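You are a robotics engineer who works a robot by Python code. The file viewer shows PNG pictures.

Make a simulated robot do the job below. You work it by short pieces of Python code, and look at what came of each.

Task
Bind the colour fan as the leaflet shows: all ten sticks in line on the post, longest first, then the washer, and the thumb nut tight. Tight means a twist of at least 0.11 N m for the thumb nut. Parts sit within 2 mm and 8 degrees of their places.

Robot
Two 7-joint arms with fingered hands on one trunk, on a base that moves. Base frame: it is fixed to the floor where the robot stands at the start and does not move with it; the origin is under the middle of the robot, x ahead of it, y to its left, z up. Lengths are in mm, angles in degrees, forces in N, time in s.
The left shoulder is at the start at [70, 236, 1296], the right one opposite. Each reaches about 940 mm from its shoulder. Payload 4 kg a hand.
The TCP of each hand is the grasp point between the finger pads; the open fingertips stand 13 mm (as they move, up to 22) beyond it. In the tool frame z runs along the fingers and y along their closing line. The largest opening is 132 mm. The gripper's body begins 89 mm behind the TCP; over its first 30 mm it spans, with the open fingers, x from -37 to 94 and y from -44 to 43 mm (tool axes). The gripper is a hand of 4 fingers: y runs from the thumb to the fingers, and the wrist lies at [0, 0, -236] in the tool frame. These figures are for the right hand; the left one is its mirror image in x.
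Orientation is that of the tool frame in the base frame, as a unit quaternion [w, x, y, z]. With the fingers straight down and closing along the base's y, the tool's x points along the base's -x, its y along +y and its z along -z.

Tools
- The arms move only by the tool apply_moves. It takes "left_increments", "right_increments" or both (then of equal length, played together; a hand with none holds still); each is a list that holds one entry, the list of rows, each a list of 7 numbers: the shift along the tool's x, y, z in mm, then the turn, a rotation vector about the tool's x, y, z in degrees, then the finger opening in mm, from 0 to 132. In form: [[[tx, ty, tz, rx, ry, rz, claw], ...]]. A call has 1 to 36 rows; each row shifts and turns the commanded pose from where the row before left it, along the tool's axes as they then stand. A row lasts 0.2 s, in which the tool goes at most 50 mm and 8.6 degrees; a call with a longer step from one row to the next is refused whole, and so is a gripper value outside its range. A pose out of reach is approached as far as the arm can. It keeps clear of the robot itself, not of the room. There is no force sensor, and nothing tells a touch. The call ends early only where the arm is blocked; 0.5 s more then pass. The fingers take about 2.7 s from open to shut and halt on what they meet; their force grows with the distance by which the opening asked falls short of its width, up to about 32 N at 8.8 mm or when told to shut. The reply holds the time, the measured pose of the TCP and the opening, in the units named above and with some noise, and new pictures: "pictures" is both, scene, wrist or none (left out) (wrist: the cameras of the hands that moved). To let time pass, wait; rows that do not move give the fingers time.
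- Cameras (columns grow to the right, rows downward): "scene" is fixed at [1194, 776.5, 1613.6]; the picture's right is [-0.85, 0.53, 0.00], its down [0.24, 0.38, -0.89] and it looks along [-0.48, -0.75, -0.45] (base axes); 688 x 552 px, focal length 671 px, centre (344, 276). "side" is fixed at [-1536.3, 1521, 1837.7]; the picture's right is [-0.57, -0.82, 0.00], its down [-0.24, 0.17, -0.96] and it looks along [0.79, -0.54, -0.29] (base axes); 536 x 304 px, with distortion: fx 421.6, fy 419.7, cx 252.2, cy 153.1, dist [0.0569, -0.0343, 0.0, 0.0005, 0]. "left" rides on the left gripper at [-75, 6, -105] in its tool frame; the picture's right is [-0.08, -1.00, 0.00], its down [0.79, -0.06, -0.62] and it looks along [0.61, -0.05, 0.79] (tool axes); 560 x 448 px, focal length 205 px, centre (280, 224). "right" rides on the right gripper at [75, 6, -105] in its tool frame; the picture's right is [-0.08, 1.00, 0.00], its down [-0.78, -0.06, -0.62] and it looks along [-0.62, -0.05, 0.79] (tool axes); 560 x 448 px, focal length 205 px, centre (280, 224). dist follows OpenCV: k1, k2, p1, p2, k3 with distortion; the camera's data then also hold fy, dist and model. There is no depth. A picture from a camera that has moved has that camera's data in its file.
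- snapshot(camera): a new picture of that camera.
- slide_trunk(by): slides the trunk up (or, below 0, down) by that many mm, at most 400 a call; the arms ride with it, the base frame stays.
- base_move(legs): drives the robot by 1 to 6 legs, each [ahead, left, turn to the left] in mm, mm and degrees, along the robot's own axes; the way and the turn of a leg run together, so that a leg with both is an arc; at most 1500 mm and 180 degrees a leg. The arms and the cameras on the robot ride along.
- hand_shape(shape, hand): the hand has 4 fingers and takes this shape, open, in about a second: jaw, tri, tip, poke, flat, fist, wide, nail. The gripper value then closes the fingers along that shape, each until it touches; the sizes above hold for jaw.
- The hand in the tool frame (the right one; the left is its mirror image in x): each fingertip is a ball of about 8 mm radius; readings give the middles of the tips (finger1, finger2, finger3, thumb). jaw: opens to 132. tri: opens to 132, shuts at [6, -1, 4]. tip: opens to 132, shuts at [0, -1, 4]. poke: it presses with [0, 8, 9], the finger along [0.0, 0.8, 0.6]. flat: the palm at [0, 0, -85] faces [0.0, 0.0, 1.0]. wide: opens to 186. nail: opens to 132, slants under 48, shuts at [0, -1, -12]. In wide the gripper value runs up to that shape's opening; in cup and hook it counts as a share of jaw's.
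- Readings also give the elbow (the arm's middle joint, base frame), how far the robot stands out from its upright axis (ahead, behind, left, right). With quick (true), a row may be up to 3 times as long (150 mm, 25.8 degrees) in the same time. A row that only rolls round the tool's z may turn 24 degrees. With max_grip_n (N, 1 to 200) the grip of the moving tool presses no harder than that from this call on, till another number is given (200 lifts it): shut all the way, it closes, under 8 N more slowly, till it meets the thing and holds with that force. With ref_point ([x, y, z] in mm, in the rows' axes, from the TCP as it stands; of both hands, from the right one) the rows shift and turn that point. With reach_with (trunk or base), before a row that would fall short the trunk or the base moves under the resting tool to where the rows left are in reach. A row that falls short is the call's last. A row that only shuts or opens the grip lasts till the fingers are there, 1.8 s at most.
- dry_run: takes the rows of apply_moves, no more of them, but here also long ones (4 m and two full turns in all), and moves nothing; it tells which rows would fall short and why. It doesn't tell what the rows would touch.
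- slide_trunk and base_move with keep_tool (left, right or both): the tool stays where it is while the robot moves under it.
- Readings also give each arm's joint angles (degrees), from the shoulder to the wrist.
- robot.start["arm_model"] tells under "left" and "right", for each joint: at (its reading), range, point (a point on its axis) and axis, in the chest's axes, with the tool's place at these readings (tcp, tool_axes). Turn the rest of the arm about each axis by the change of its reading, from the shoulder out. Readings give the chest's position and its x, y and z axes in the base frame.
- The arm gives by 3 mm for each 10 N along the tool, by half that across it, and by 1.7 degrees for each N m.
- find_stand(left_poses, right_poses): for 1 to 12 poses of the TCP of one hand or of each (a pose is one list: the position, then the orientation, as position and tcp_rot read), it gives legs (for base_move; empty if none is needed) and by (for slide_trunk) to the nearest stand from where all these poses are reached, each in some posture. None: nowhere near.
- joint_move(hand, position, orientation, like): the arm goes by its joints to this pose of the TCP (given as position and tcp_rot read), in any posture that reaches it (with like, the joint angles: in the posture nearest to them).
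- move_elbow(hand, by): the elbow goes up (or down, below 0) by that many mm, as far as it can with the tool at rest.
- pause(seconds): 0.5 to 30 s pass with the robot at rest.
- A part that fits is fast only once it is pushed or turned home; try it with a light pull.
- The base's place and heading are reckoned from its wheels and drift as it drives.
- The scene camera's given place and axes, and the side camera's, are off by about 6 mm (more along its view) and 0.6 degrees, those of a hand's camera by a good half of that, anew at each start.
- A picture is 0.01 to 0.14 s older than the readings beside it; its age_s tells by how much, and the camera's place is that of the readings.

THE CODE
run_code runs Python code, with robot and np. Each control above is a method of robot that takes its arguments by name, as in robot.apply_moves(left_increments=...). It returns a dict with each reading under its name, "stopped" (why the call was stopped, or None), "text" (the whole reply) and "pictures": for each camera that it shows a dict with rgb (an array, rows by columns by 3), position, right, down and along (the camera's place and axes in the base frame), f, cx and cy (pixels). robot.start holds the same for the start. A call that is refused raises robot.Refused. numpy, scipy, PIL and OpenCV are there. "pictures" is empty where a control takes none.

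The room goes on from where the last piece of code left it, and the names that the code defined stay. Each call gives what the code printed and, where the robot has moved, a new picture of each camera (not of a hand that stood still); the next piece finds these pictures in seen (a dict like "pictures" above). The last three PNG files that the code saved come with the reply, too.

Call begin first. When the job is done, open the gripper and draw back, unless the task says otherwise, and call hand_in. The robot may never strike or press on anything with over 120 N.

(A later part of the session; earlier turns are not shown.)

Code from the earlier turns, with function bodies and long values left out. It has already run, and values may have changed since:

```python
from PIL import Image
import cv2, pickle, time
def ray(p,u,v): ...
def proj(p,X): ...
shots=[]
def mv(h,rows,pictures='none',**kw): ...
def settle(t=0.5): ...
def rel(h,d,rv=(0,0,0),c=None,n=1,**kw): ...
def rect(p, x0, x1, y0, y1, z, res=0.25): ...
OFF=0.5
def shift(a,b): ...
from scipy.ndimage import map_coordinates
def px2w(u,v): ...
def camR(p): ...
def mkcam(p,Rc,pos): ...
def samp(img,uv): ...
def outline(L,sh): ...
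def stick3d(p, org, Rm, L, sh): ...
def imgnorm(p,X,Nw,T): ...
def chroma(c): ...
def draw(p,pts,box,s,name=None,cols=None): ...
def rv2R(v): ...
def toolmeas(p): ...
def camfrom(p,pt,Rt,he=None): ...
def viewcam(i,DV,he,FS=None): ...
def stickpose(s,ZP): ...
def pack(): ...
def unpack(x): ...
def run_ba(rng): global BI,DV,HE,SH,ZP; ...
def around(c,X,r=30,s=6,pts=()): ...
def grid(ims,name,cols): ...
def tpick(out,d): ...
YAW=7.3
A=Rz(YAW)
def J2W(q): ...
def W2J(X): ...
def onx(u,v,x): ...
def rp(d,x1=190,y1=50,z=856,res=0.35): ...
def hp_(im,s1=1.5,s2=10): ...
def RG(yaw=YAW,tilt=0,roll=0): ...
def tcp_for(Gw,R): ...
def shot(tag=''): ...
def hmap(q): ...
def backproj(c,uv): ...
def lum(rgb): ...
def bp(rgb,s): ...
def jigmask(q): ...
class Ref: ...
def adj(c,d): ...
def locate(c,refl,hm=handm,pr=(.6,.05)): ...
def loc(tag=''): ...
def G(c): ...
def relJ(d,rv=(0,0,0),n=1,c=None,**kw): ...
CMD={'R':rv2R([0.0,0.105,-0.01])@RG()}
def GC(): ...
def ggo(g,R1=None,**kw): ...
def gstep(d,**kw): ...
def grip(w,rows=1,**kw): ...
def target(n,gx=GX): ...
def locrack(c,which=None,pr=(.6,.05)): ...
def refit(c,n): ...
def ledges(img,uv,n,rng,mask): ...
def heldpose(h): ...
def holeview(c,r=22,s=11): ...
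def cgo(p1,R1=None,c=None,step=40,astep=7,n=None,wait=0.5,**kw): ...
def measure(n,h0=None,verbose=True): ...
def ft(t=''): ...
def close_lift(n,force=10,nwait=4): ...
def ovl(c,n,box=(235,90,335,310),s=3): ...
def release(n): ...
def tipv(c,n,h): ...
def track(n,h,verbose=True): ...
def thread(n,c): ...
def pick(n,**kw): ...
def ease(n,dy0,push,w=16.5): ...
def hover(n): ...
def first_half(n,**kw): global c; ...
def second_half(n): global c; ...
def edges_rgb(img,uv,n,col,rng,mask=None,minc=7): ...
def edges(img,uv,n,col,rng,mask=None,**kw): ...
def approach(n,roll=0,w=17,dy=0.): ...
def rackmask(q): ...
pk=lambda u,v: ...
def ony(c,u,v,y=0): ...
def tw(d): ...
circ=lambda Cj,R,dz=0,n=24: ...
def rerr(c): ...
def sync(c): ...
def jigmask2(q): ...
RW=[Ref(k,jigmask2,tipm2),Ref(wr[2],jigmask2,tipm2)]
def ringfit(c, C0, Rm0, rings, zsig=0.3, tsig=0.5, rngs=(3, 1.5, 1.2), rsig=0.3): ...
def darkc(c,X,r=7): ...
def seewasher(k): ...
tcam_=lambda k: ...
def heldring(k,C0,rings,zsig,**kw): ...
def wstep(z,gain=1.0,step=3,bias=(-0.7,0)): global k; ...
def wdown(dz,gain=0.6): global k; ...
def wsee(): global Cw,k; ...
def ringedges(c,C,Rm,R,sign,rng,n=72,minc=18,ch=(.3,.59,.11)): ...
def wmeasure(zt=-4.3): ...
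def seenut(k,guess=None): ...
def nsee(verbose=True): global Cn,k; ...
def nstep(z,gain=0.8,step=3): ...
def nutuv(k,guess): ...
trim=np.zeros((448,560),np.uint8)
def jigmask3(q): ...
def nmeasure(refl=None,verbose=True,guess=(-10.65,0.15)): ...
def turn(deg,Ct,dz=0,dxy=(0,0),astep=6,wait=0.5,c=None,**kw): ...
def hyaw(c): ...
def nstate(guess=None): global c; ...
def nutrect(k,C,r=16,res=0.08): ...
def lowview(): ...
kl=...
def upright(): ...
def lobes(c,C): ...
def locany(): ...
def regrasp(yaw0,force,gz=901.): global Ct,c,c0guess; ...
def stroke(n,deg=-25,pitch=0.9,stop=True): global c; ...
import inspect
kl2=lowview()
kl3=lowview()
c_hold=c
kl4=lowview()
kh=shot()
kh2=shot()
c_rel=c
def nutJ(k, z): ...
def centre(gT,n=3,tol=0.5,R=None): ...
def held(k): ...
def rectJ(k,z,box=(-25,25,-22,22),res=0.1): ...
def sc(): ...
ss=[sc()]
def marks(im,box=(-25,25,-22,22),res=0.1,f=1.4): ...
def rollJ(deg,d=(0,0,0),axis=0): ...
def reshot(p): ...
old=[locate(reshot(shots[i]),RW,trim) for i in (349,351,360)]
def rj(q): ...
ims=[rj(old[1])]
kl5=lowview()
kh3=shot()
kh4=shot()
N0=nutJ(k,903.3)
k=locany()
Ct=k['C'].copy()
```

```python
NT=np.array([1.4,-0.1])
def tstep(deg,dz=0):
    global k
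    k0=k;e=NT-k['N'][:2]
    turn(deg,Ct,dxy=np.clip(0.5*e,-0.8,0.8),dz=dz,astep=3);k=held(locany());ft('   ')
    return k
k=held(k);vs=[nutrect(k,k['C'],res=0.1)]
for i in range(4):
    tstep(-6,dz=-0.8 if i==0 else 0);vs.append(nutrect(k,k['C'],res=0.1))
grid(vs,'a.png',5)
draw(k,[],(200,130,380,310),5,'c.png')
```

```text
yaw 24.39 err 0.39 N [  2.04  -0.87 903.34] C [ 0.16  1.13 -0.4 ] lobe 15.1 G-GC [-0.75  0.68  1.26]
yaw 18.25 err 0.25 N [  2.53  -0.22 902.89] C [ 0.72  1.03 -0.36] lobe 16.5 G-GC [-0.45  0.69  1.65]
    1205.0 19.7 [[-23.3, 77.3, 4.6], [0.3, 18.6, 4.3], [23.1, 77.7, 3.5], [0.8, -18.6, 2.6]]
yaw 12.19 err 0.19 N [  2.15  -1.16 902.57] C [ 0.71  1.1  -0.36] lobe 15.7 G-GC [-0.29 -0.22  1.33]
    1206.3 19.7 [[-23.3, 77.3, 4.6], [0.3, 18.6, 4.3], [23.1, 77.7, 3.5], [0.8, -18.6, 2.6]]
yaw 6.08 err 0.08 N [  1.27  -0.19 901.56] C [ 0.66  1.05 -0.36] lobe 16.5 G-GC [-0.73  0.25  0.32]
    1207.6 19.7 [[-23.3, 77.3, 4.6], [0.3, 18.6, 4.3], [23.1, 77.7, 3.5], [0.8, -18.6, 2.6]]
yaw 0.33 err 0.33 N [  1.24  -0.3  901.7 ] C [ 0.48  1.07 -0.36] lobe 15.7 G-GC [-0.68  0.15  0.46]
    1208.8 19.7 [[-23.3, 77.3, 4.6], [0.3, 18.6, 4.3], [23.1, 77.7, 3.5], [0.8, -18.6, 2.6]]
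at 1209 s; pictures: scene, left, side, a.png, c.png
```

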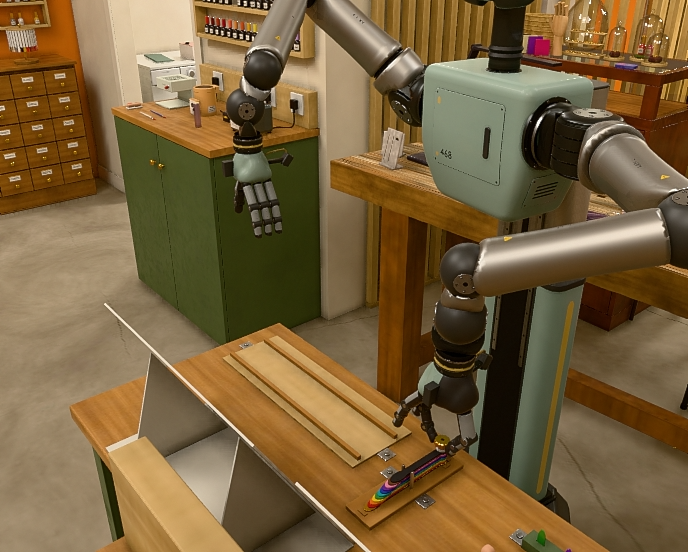

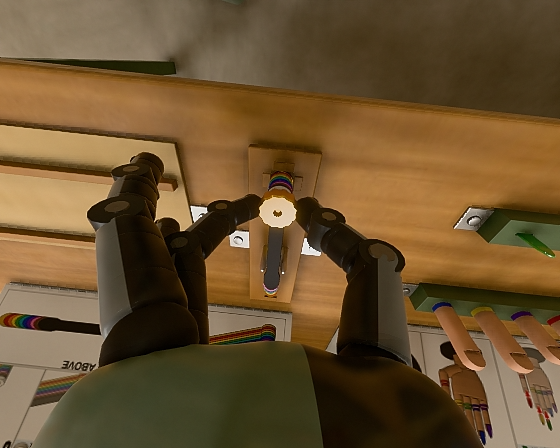

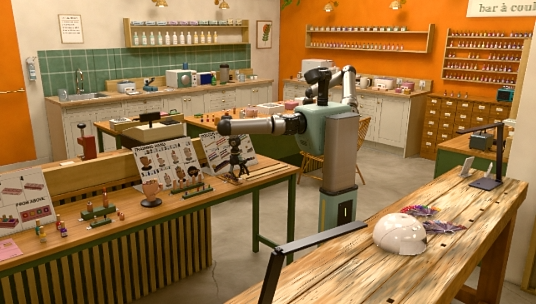

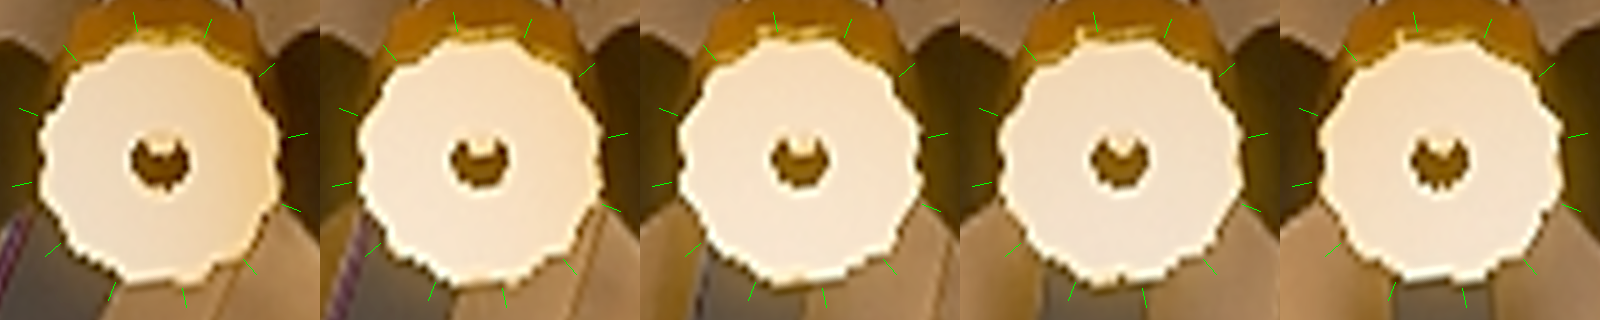

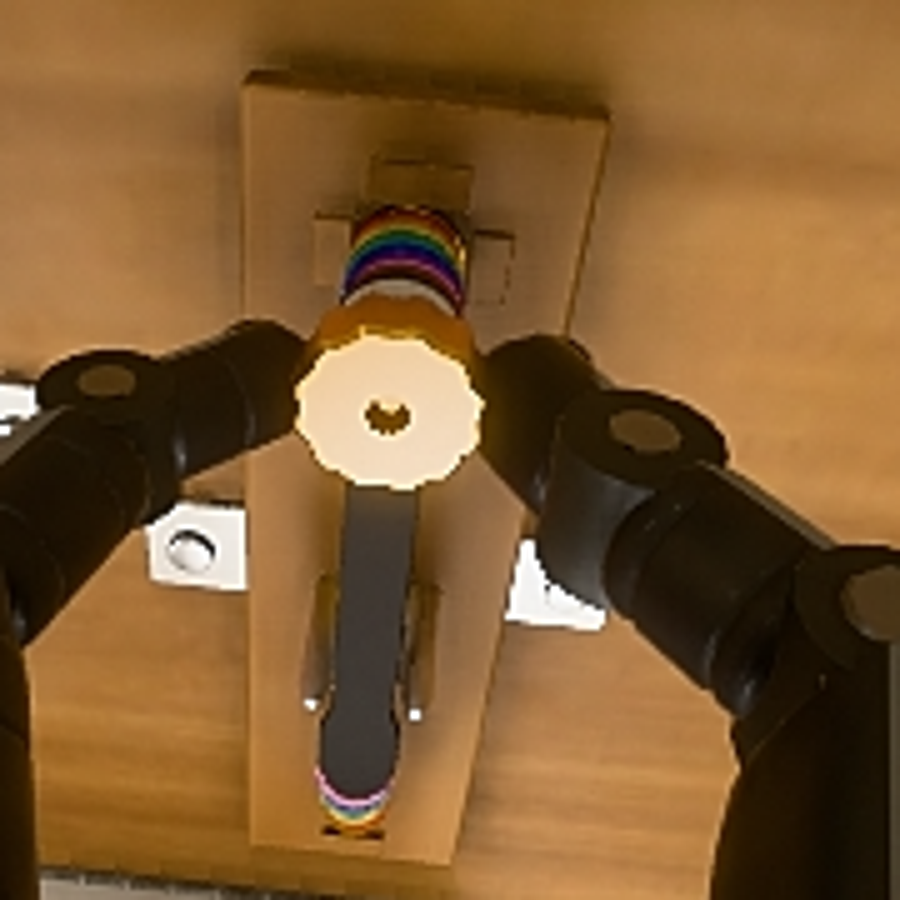

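```python
l0=16.0;vs=[nutrect(k,k['C'],res=0.1)]
for i in range(7):
    tstep(-8);vs.append(nutrect(k,k['C'],res=0.1))
    if abs((k['lob'][0]-l0+15)%30-15)>3:print('lag');break
grid(vs,'a.png',4)
draw(k,[],(200,130,420,310),5,'c.png')
```

```text
yaw -7.67 err 0.33 N [  1.17  -0.45 901.74] C [ 0.57  1.05 -0.36] lobe 15.9 G-GC [-0.91 -0.05  0.5 ]
    1210.2 19.7 [[-23.3, 77.3, 4.6], [0.3, 18.6, 4.3], [23.1, 77.7, 3.5], [0.8, -18.6, 2.6]]
yaw -15.72 err 0.28 N [  1.08  -0.36 901.72] C [ 0.52  1.09 -0.36] lobe 16.1 G-GC [-1.07 -0.08  0.47]
    1211.6 19.7 [[-23.3, 77.3, 4.6], [0.3, 18.6, 4.3], [23.1, 77.7, 3.5], [0.8, -18.6, 2.6]]
yaw -23.56 err 0.44 N [  1.82  -0.54 902.32] C [ 0.19  1.09 -0.4 ] lobe 16.7 G-GC [-0.16 -0.45  1.04]
    1212.9 19.7 [[-23.3, 77.3, 4.6], [0.3, 18.6, 4.3], [23.1, 77.7, 3.5], [0.8, -18.6, 2.6]]
yaw -31.73 err 0.27 N [  1.65  -0.27 902.15] C [ 0.19  1.08 -0.4 ] lobe 16.5 G-GC [-0.15 -0.42  0.87]
    1214.2 19.8 [[-23.3, 77.3, 4.6], [0.3, 18.6, 4.3], [23.1, 77.7, 3.5], [0.8, -18.6, 2.6]]
yaw -39.67 err 0.33 N [  2.37  -0.43 901.27] C [ 0.69  1.01 -0.36] lobe 17.0 G-GC [ 0.26 -0.39  0.03]
    1215.5 19.8 [[-23.3, 77.3, 4.6], [0.3, 18.6, 4.3], [23.1, 77.7, 3.5], [0.8, -18.6, 2.6]]
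yaw -47.66 err 0.34 N [  2.11  -0.67 901.05] C [ 1.18  0.85 -0.37] lobe 16.3 G-GC [ 0.1  -0.49 -0.19]
    1217.0 20.1 [[-23.3, 77.3, 4.6], [0.3, 18.6, 4.3], [23.1, 77.7, 3.5], [0.8, -18.6, 2.6]]
yaw -55.65 err 0.35 N [  2.    -0.9  900.76] C [ 1.4   0.82 -0.37] lobe 17.2 G-GC [ 0.29 -0.71 -0.48]
    1218.5 20.2 [[-23.3, 77.3, 4.6], [0.3, 18.6, 4.3], [23.1, 77.7, 3.5], [0.8, -18.6, 2.6]]
at 1218 s; pictures: scene, left, side, a.png, c.png
```

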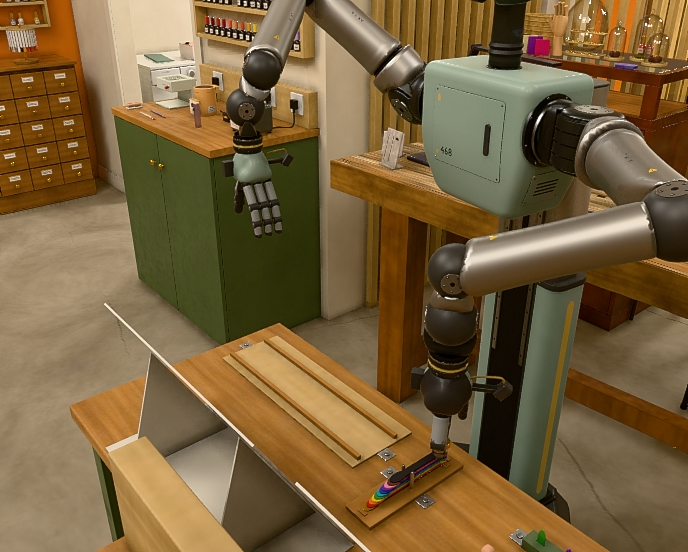

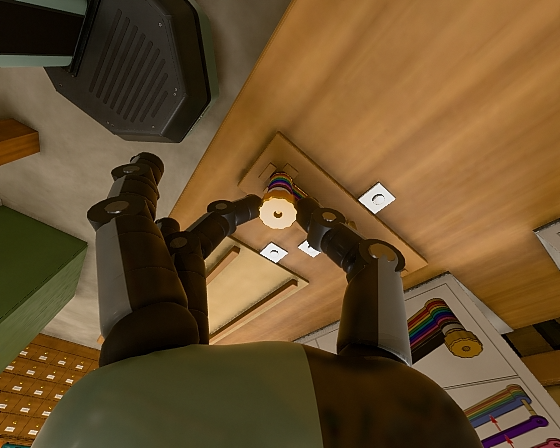

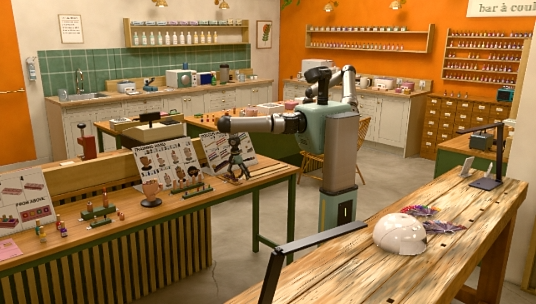

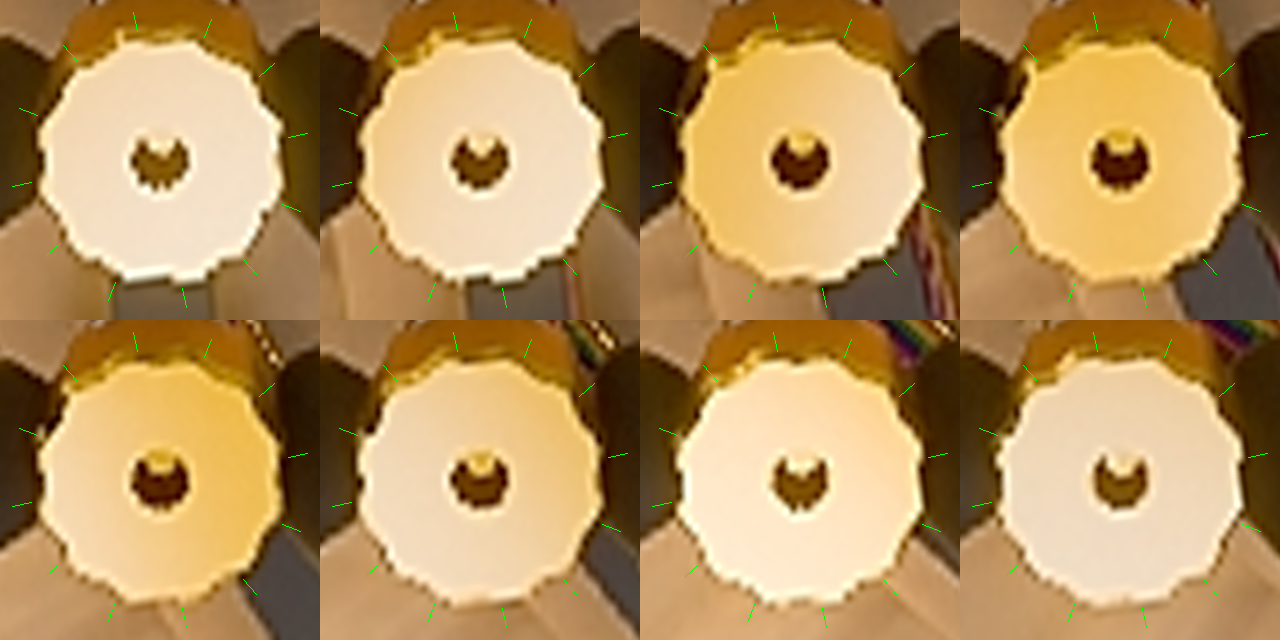

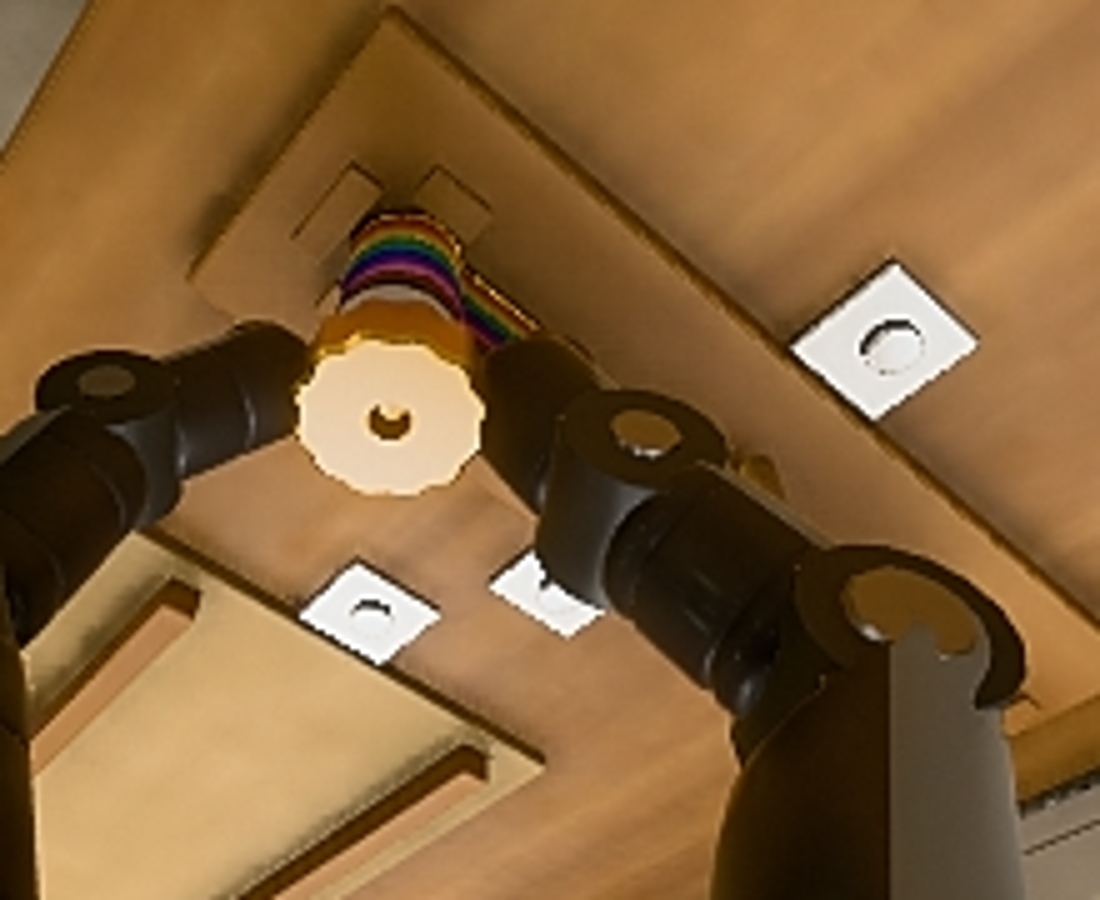

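```python
print(type(RW[0]));
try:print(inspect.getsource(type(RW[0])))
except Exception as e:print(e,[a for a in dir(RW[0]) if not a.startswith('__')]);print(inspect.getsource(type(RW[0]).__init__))
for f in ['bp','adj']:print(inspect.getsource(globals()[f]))
im=k['rgb'].copy();im[trim>0]=im[trim>0]//2+np.array([0,80,0],np.uint8)
Image.fromarray(im).resize((1120,896)).save('a.png')
```

```text
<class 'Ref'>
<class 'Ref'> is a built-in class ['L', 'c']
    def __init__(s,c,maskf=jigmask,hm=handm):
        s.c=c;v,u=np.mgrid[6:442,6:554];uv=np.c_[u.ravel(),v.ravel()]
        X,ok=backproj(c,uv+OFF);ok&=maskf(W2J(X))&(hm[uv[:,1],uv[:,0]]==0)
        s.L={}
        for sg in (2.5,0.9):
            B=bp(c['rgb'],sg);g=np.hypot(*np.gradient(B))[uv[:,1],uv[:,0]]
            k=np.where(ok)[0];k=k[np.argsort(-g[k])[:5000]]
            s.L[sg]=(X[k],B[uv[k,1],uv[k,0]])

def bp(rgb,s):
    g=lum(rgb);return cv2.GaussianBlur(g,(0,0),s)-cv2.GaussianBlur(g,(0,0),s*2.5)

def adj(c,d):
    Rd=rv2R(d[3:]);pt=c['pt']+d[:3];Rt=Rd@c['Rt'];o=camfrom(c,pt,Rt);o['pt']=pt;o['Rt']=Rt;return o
at 1218 s; pictures: a.png
```

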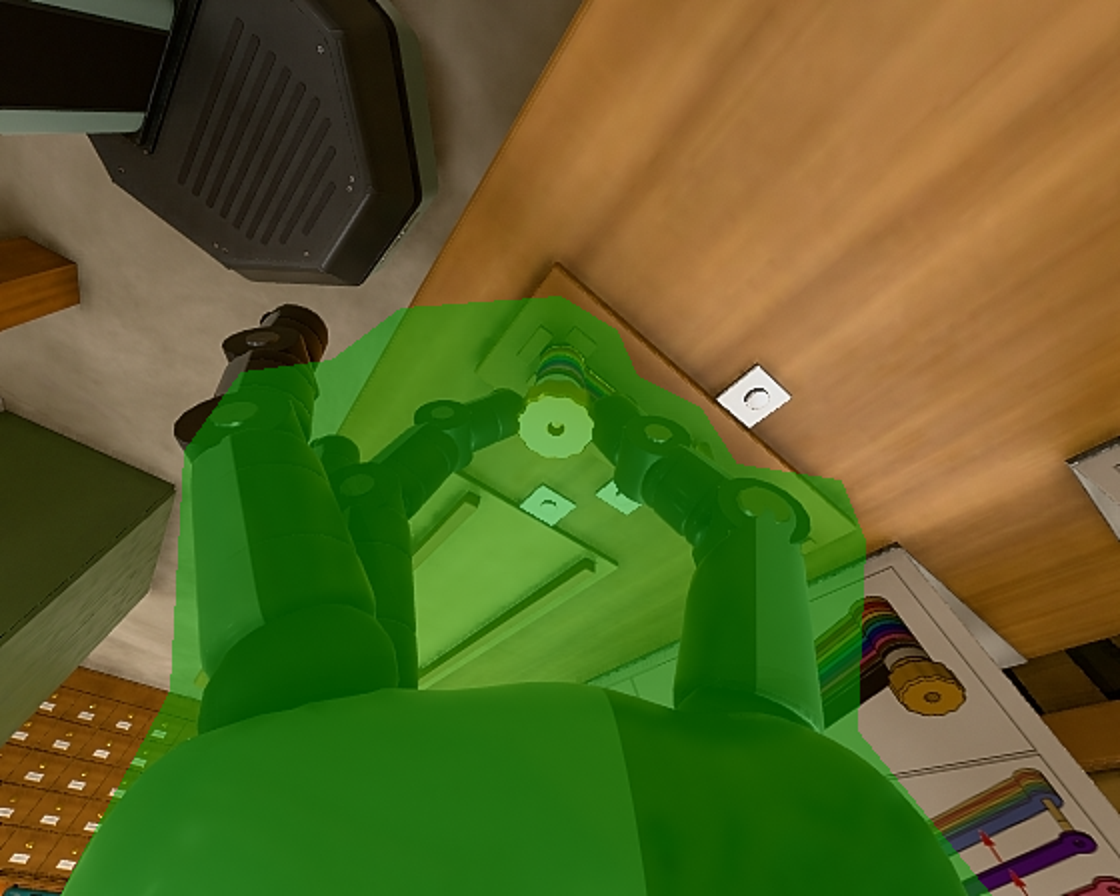

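```python
from scipy.optimize import least_squares
hm2=cv2.dilate(trim.astype(np.uint8),np.ones((9,9),np.uint8));hm2[140:240,40:175]=1
def relpose(k1,k2):
    g1,g2=[cv2.cvtColor(q['rgb'],cv2.COLOR_RGB2GRAY) for q in (k1,k2)]
    g1,g2=[cv2.GaussianBlur(np.sqrt(g.astype(np.float32)/g.mean()),(0,0),0.8) for g in (g1,g2)]
    g1,g2=[np.clip(g*130,0,255).astype(np.uint8) for g in (g1,g2)]
    p=cv2.goodFeaturesToTrack(g1,500,0.004,7,mask=(hm2==0).astype(np.uint8)*255,blockSize=7)
    q,st,er=cv2.calcOpticalFlowPyrLK(g1,g2,p,None,winSize=(17,17),maxLevel=2,criteria=(3,50,0.001))
    ok=st.ravel()>0;p=p[ok,0];q=q[ok,0];X=[]
    for u,v in p:
        o,d=ray(k1,u+OFF,v+OFF);d=d/np.linalg.norm(d)
        t=(850-o[2])/d[2] if d[2]<-0.02 else 1e9;j=W2J(o+d*t) if t<1e8 else np.array([1e9,0,0])
        dj=d@A;oj=W2J(o)
        if j[0]<-55: t=min(2500,-o[2]/d[2])
        elif j[0]>270: t=min(2500,(300-oj[0])/max(dj[0],0.05))
        X.append(o+d*t)
    X=np.array(X)
    f=lambda d:(proj(adj(k1,d),X)-(q+OFF)).ravel()
    s=least_squares(f,np.zeros(6),loss='cauchy',f_scale=0.1,x_scale=[1,1,1,.2,.2,.2])
    return s.x[:3]@A,s.x[3:]@A,np.median(np.abs(s.fun)),len(X)
def letgo():
    global k
    k1=locany();k1b=locany();print('noise',relpose(k1,k1b))
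    held(k1);grip(28,2,max_grip_n=10);settle(0.6);k2=locany();k2=held(k2);print('release',relpose(k1,k2));k=k2
    return k1,k2
ka,kb_=letgo();ft('open')
grid([nutrect(q,q['C'],res=0.06) for q in (ka,kb_)],'a.png',2)
```

```text
noise (array([0.02, 0.  , 0.  ]), array([ 0.,  0., -0.]), np.float64(0.015212330704002852), 178)
yaw -55.65 err 0.35 N [  2.    -0.89 900.75] C [ 1.4   0.82 -0.37] lobe 17.2 G-GC [ 0.29 -0.71 -0.48]
yaw -55.66 err 0.34 N [  2.02  -1.74 900.58] C [ 2.36  1.25 -0.38] lobe 16.8 G-GC [ 0.12 -0.52 -0.69]
release (array([-0.08,  0.23, -0.22]), array([ 0.01,  0.  , -0.01]), np.float64(0.058801332563177766), 176)
open 1221.3 27.6 [[-23.2, 101.4, -11.7], [-0.1, 21.4, 5.7], [23.2, 101.7, -11.0], [-0.5, -23.5, 4.3]]
at 1221 s; pictures: scene, left, side, a.png
```

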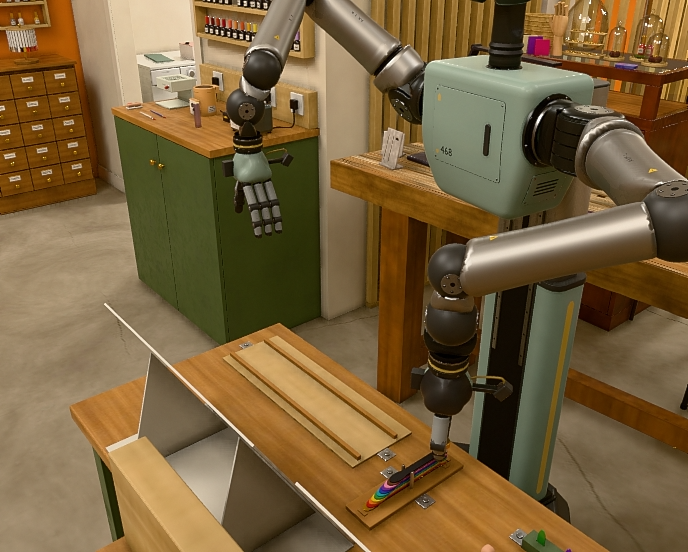

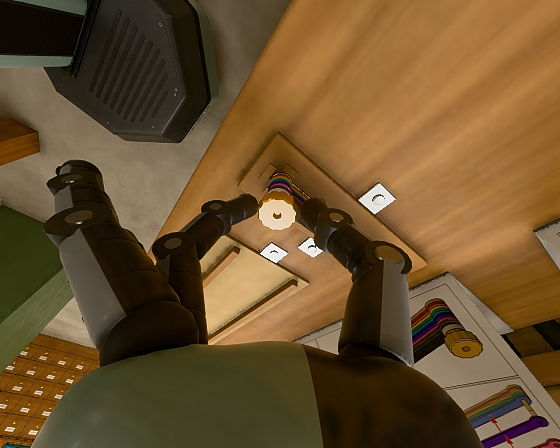

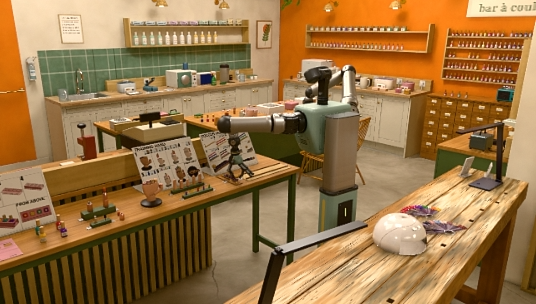

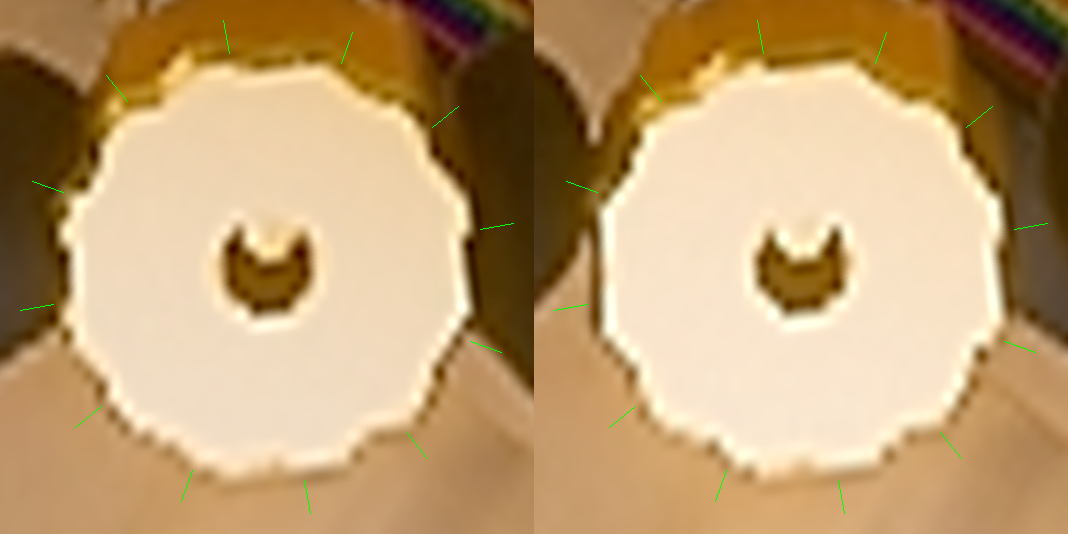

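```python
print('earlier release',relpose(c_hold,c_rel))
print(len(shots))
# side views: heights of the edges along the post's front line, scaled by the stack itself
def prof(q,x0):
    zs=np.arange(852,910,0.05);cam=W2J(q['position'])
    out=[]
    for R in (9.0,):
        P=np.array([J2W([x0-R,y,z]) for y in np.linspace(-2.5,2.5,11) for z in zs]);uv=proj(q,P)
        V=np.stack([map_coordinates(q['rgb'][...,j].astype(float),[uv[:,1]-OFF,uv[:,0]-OFF],order=3) for j in range(3)],-1).reshape(11,len(zs),3).mean(0)
    return zs,V
strip=[]
for q,x0 in ((kl,0),(kl2,0),(kl3,0),(kl4,-3),(kl5,2.2)):
    zs=np.arange(910,872,-0.04);ys=np.arange(14,-14,-0.1);Z,Y=np.meshgrid(zs,ys,indexing='ij')
    P=np.stack([np.full_like(Z,x0-9),Y,Z],-1).reshape(-1,3);uv=proj(q,J2W([0,0,0])+P@A.T).reshape(Z.shape+(2,)).astype(np.float32)
    strip.append(cv2.remap(q['rgb'],uv[...,0]-OFF,uv[...,1]-OFF,cv2.INTER_CUBIC))
Image.fromarray(np.hstack(strip)).save('a.png')
```

```text
earlier release (array([0.54, 0.44, 0.3 ]), array([ 0.05, -0.1 , -0.48]), np.float64(0.11014325912140066), 194)
535
at 1221 s; pictures: a.png
```

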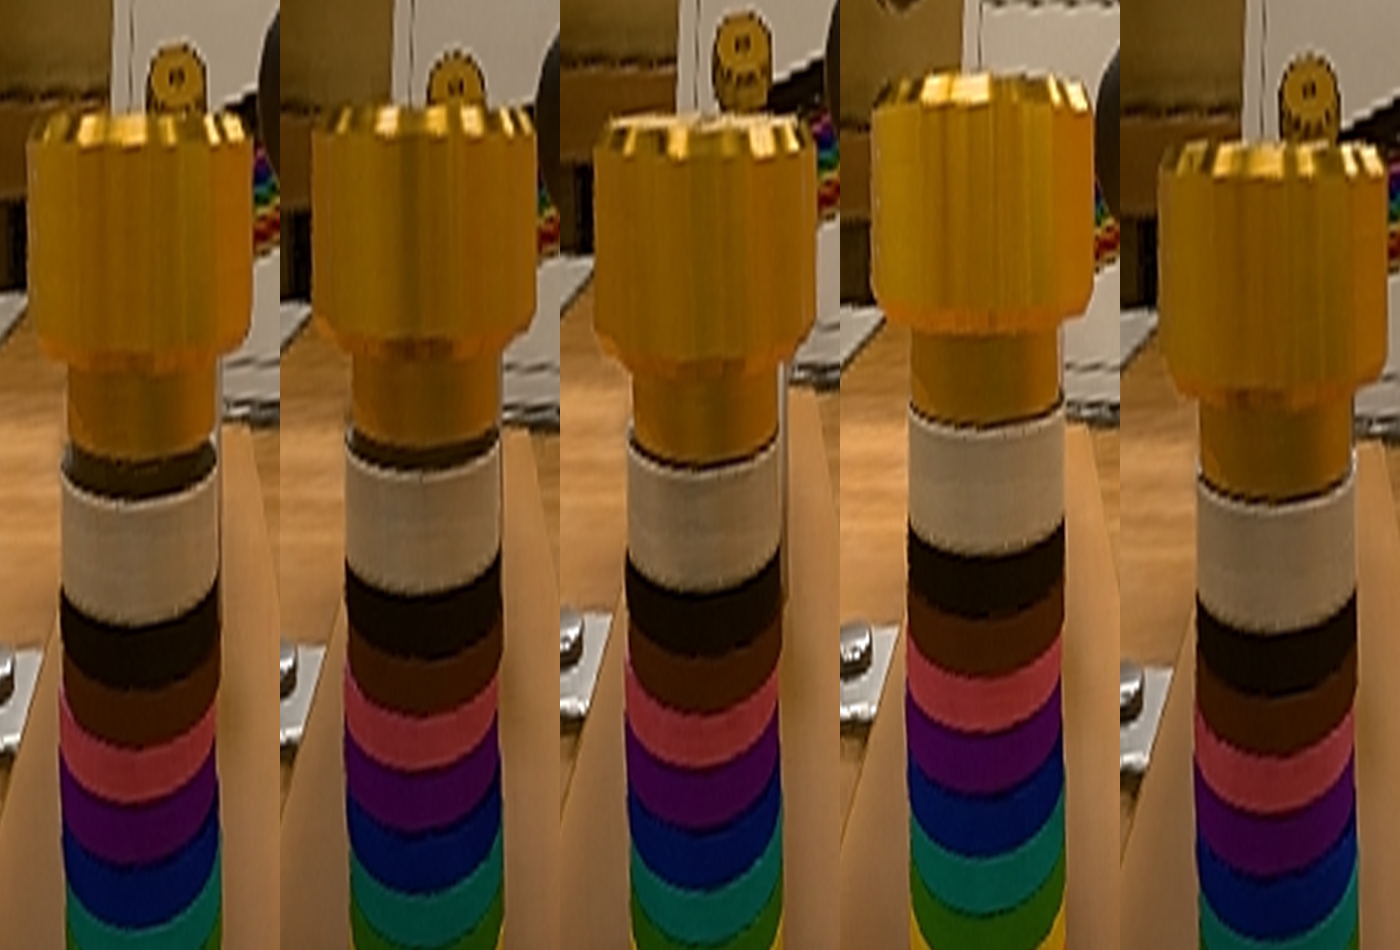

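```python
def regrip(yaw0,force,gz=898.8):
    global k,Ct,N0
    grip(38,2,max_grip_n=10)
    gstep([0,0,3],step=3)
    x=CMD['R'][:,0]@A;turn(yaw0-np.degrees(np.arctan2(x[1],x[0])),np.array([0,0,0.]),astep=8)
    k=locany();N0=nutJ(k,903.3);print('N0',N0,k['lob'],hyaw(k))
    yv=CMD['R'][:,1]@A
    k=centre([N0[0]-0.6*yv[0],N0[1]-0.6*yv[1],gz])
    N0=nutJ(k,903.3);print(G(k),N0,k['C'],k['lob'],hyaw(k))
    grip(31,1,max_grip_n=force)
    mv('left',[[0,0,0,0,0,0,0]]*2,max_grip_n=force);settle(1.2);ft('gripped')
    k=locany();print(G(k),nutJ(k,903.3),k['C'],k['lob'],hyaw(k))
    Ct=k['C'].copy();k=held(k)
def run(n,deg=-8,lag=3,dz0=-0.8):
    l0=k['lob'][0];vs=[nutrect(k,k['C'],res=0.1)]
    for i in range(n):
        tstep(deg,dz=dz0 if i==0 else 0);vs.append(nutrect(k,k['C'],res=0.1))
        if abs((k['lob'][0]-l0+15)%30-15)>lag:print('lag');break
    return vs
def tstep(deg,dz=0):
    global k
    e=NT-k['N'][:2]
    turn(deg,Ct,dxy=np.clip(0.5*e,-0.8,0.8),dz=dz,astep=3);k=held(locany())
    return k
regrip(40,10)
vs=run(10)
grid(vs,'a.png',4)
draw(k,[],(200,130,420,310),5,'c.png')
```

```text
N0 [  1.17   0.97 903.3 ] (np.float64(11.509791293406195), np.float64(0.3423029297320131)) 40.39479187357978
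[  0.6    1.29 898.8 ] [  1.15   0.58 903.3 ] [-0.03  1.01 -0.39] (np.float64(11.256408428892705), np.float64(0.3403397740124031)) 40.36751199334355
gripped 1232.6 20.4 [[-22.7, 77.6, 3.8], [0.6, 16.8, 4.5], [23.1, 78.5, 3.4], [-0.1, -18.7, 2.6]]
[ -0.15   0.8  898.58] [  0.18   0.65 903.3 ] [ 0.16  0.45 -0.64] (np.float64(11.000558489730006), np.float64(0.3203039444477445)) 40.325649549466235
yaw 40.33 err 0.33 N [  0.18   0.65 903.3 ] C [ 0.16  0.45 -0.64] lobe 11.0 G-GC [-0.48 -0.61 -0.78]
yaw 32.14 err 0.14 N [  1.54   0.76 903.19] C [ 0.22  0.47 -0.64] lobe 12.7 G-GC [ 0.2  -0.16 -0.09]
yaw 24.42 err 0.42 N [  1.06   0.87 903.88] C [ 0.19  0.37 -0.65] lobe 12.5 G-GC [-0.13  0.34  0.59]
yaw 16.16 err 0.16 N [  1.37   0.27 903.78] C [ 0.4   0.5  -0.64] lobe 12.7 G-GC [-0.23  0.28  0.5 ]
yaw 8.47 err 0.47 N [  1.25  -0.69 903.09] C [ 0.41  0.49 -0.64] lobe 12.3 G-GC [-0.38 -0.48 -0.19]
yaw 0.39 err 0.39 N [  1.58   0.22 903.04] C [ 0.15  0.37 -0.65] lobe 12.5 G-GC [ 0.12  0.04 -0.24]
yaw -7.63 err 0.37 N [  1.76  -0.61 902.13] C [ 1.24  0.68 -0.66] lobe 14.1 G-GC [-0.63 -0.17 -1.19]
lag
at 1243 s; pictures: scene, left, side, a.png, c.png
```

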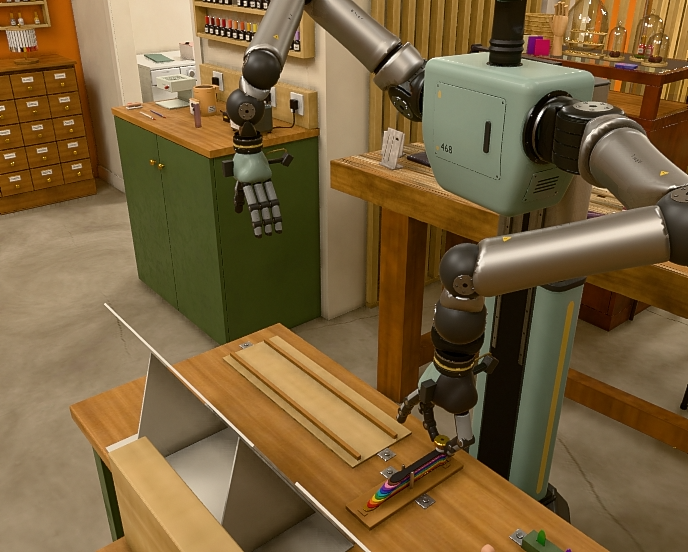

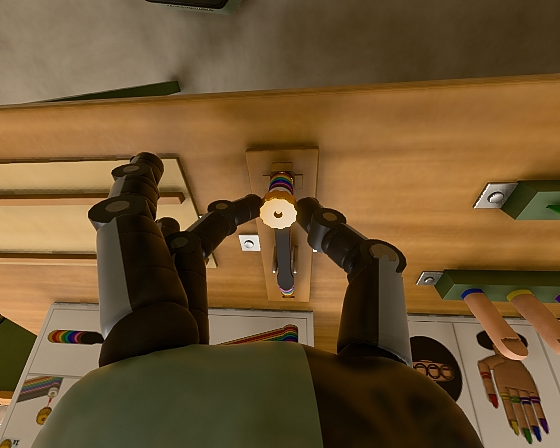

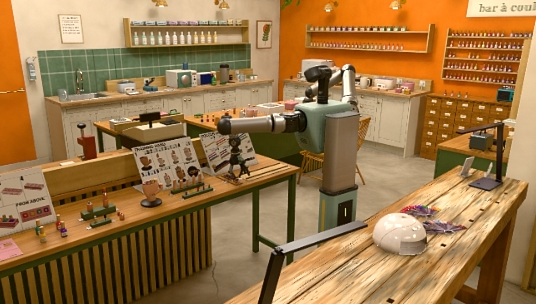

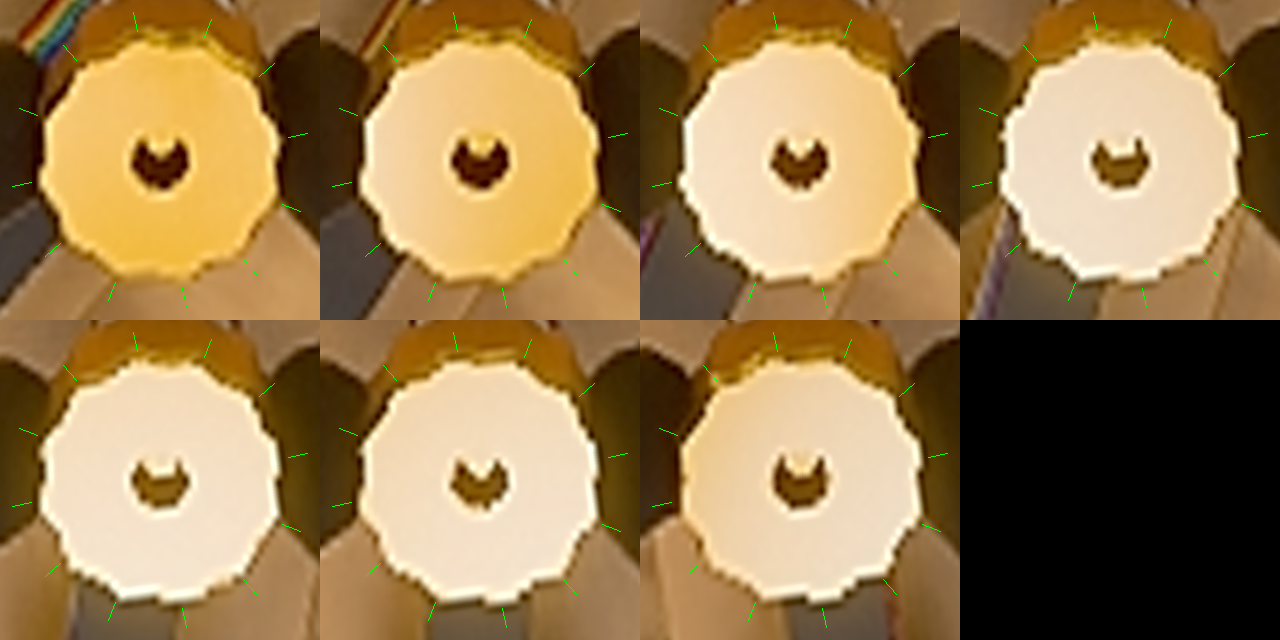

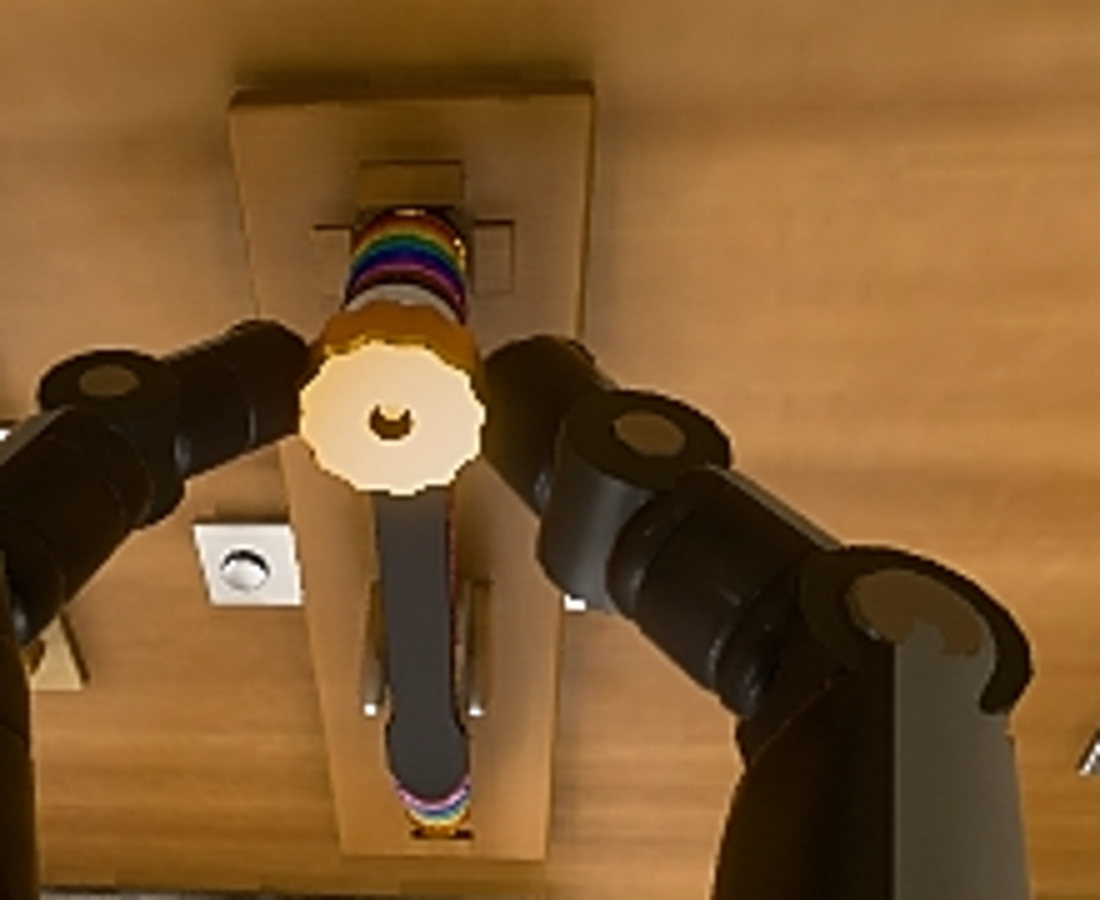

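```python
vs=run(9,dz0=0,lag=3)
grid(vs,'a.png',5)
draw(k,[],(200,130,420,310),5,'c.png')
```

```text
yaw -15.67 err 0.33 N [  1.38  -0.75 902.24] C [ 1.13  0.76 -0.66] lobe 14.6 G-GC [-0.66 -0.39 -1.08]
yaw -23.70 err 0.30 N [  1.04  -0.89 902.01] C [ 1.08  0.73 -0.66] lobe 14.9 G-GC [-0.88 -0.77 -1.31]
yaw -31.58 err 0.42 N [  1.85   0.64 902.3 ] C [ 1.16  0.59 -0.67] lobe 14.6 G-GC [-0.3   0.37 -1.02]
yaw -39.50 err 0.50 N [  1.63  -0.02 903.12] C [ 0.99  0.53 -0.63] lobe 15.0 G-GC [-0.11  0.04 -0.16]
yaw -47.57 err 0.43 N [  1.24  -0.52 902.59] C [ 1.17  0.65 -0.63] lobe 14.8 G-GC [-0.34 -0.14 -0.69]
yaw -55.69 err 0.31 N [  1.8   -0.19 902.59] C [ 1.14  0.93 -0.65] lobe 15.4 G-GC [ 0.55  0.16 -0.73]
yaw -63.50 err 0.50 N [  0.96  -0.2  902.72] C [ 0.78  1.04 -0.64] lobe 15.4 G-GC [ 0.3  -0.14 -0.6 ]
yaw -71.64 err 0.36 N [  1.32  -0.18 903.04] C [ 0.87  0.98 -0.65] lobe 16.1 G-GC [ 0.46 -0.14 -0.28]
yaw -79.62 err 0.38 N [  1.35   0.76 902.77] C [ 0.68  1.02 -0.6 ] lobe 16.3 G-GC [ 0.66  0.53 -0.5 ]
at 1256 s; pictures: scene, left, side, a.png, c.png
```

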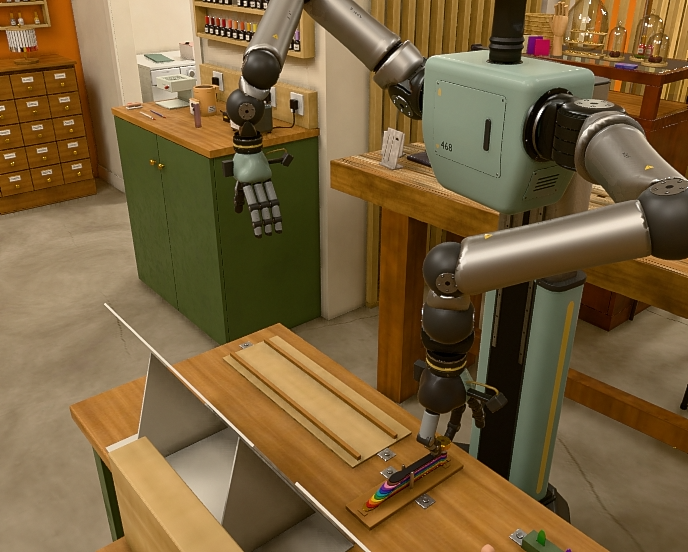

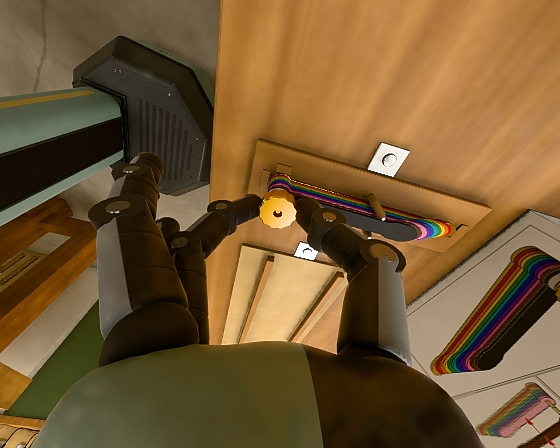

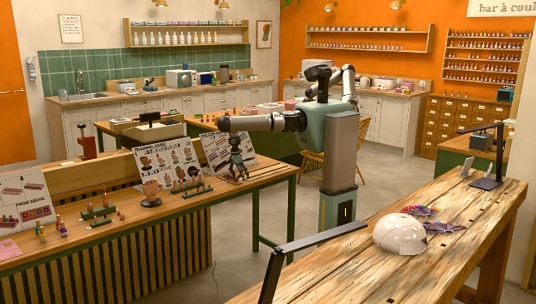

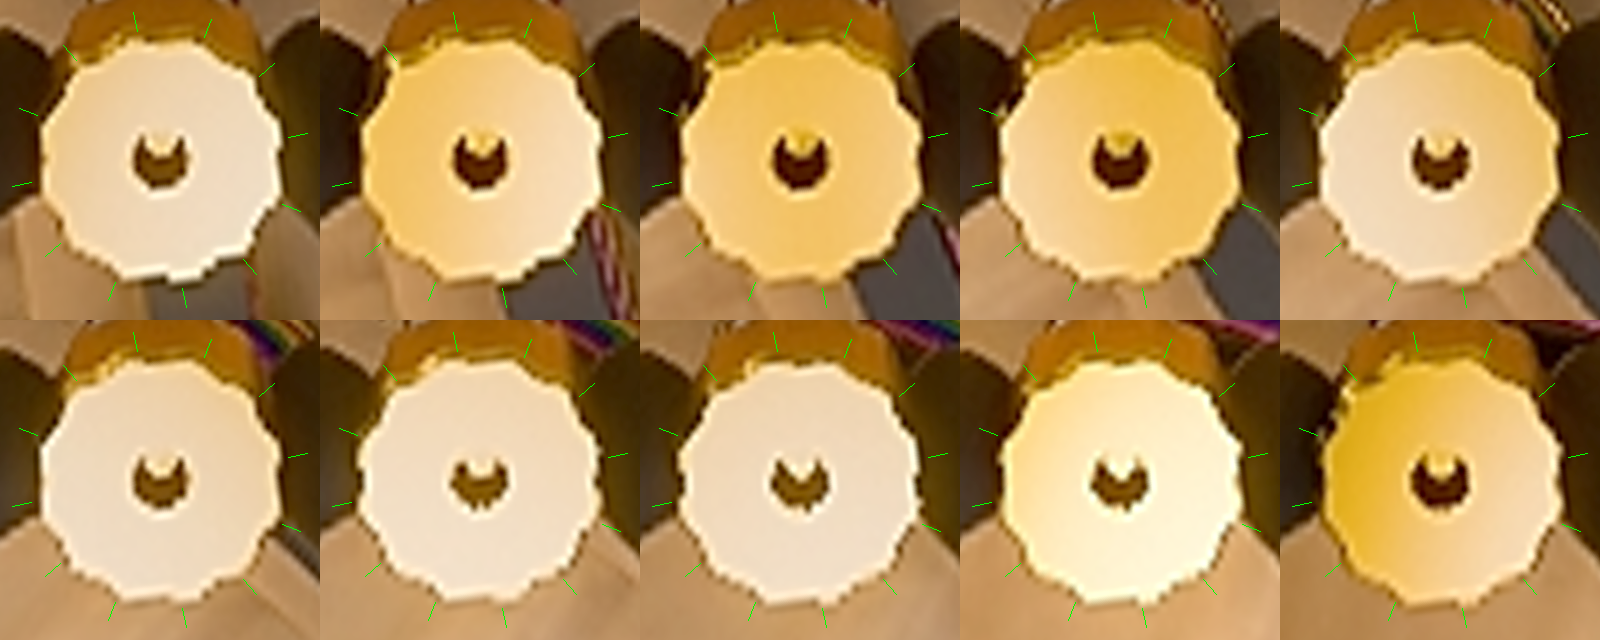

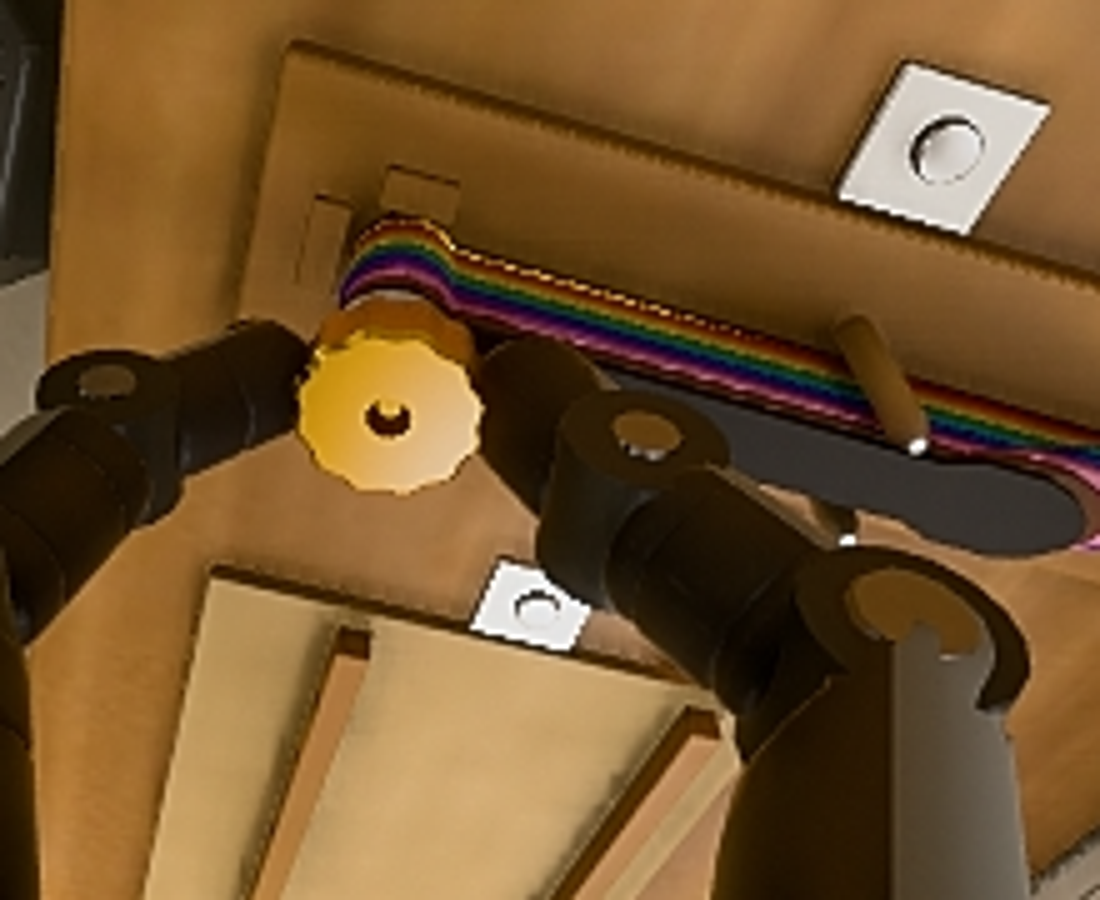

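```python
ka,kb_=letgo()
grip(38,2);gstep([0,0,922-GC()[2]],step=5)
turn(80,np.zeros(3),astep=8);k=locany();sync(k);print(nutJ(k,903.3),k['lob'],hyaw(k))
kl6=lowview()
def sidestrip(q,x0):
    zs=np.arange(910,872,-0.04);ys=np.arange(14,-14,-0.1);Z,Y=np.meshgrid(zs,ys,indexing='ij')
    P=np.stack([np.full_like(Z,x0-9),Y,Z],-1).reshape(-1,3);uv=proj(q,J2W([0,0,0])+P@A.T).reshape(Z.shape+(2,)).astype(np.float32)
    return cv2.remap(q['rgb'],uv[...,0]-OFF,uv[...,1]-OFF,cv2.INTER_CUBIC)
Image.fromarray(np.hstack([sidestrip(*a) for a in ((kl2,0),(kl3,0),(kl5,2.2),(kl6,1.4))])).save('a.png')
im=around(kl6,J2W([0,0,885]),75,8)[0]; Image.fromarray(im[::-1,::-1]).save('b.png')
```

```text
noise (array([-0.  ,  0.  ,  0.02]), array([0., 0., 0.]), np.float64(0.017791028650208318), 172)
yaw -79.62 err 0.38 N [  1.35   0.76 902.78] C [ 0.69  1.02 -0.6 ] lobe 16.3 G-GC [ 0.66  0.53 -0.5 ]
yaw -79.64 err 0.36 N [  1.23   0.01 903.25] C [ 1.38  1.26 -0.63] lobe 14.7 G-GC [ 0.65  0.51 -0.06]
release (array([-0.09,  0.  ,  0.47]), array([ 0.01, -0.04, -0.03]), np.float64(0.08116936397487962), 172)
[  1.33   0.72 903.3 ] (np.float64(25.379666795391284), np.float64(0.3337937761255115)) 0.4402603099012195
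[-72.18  -6.2  905.55] [53.5, 73.3, -119.0, 127.8, 63.4, -47.3, -37.0] [-0.1  -0.03  0.02]
at 1271 s; pictures: scene, left, side, a.png, b.png
```

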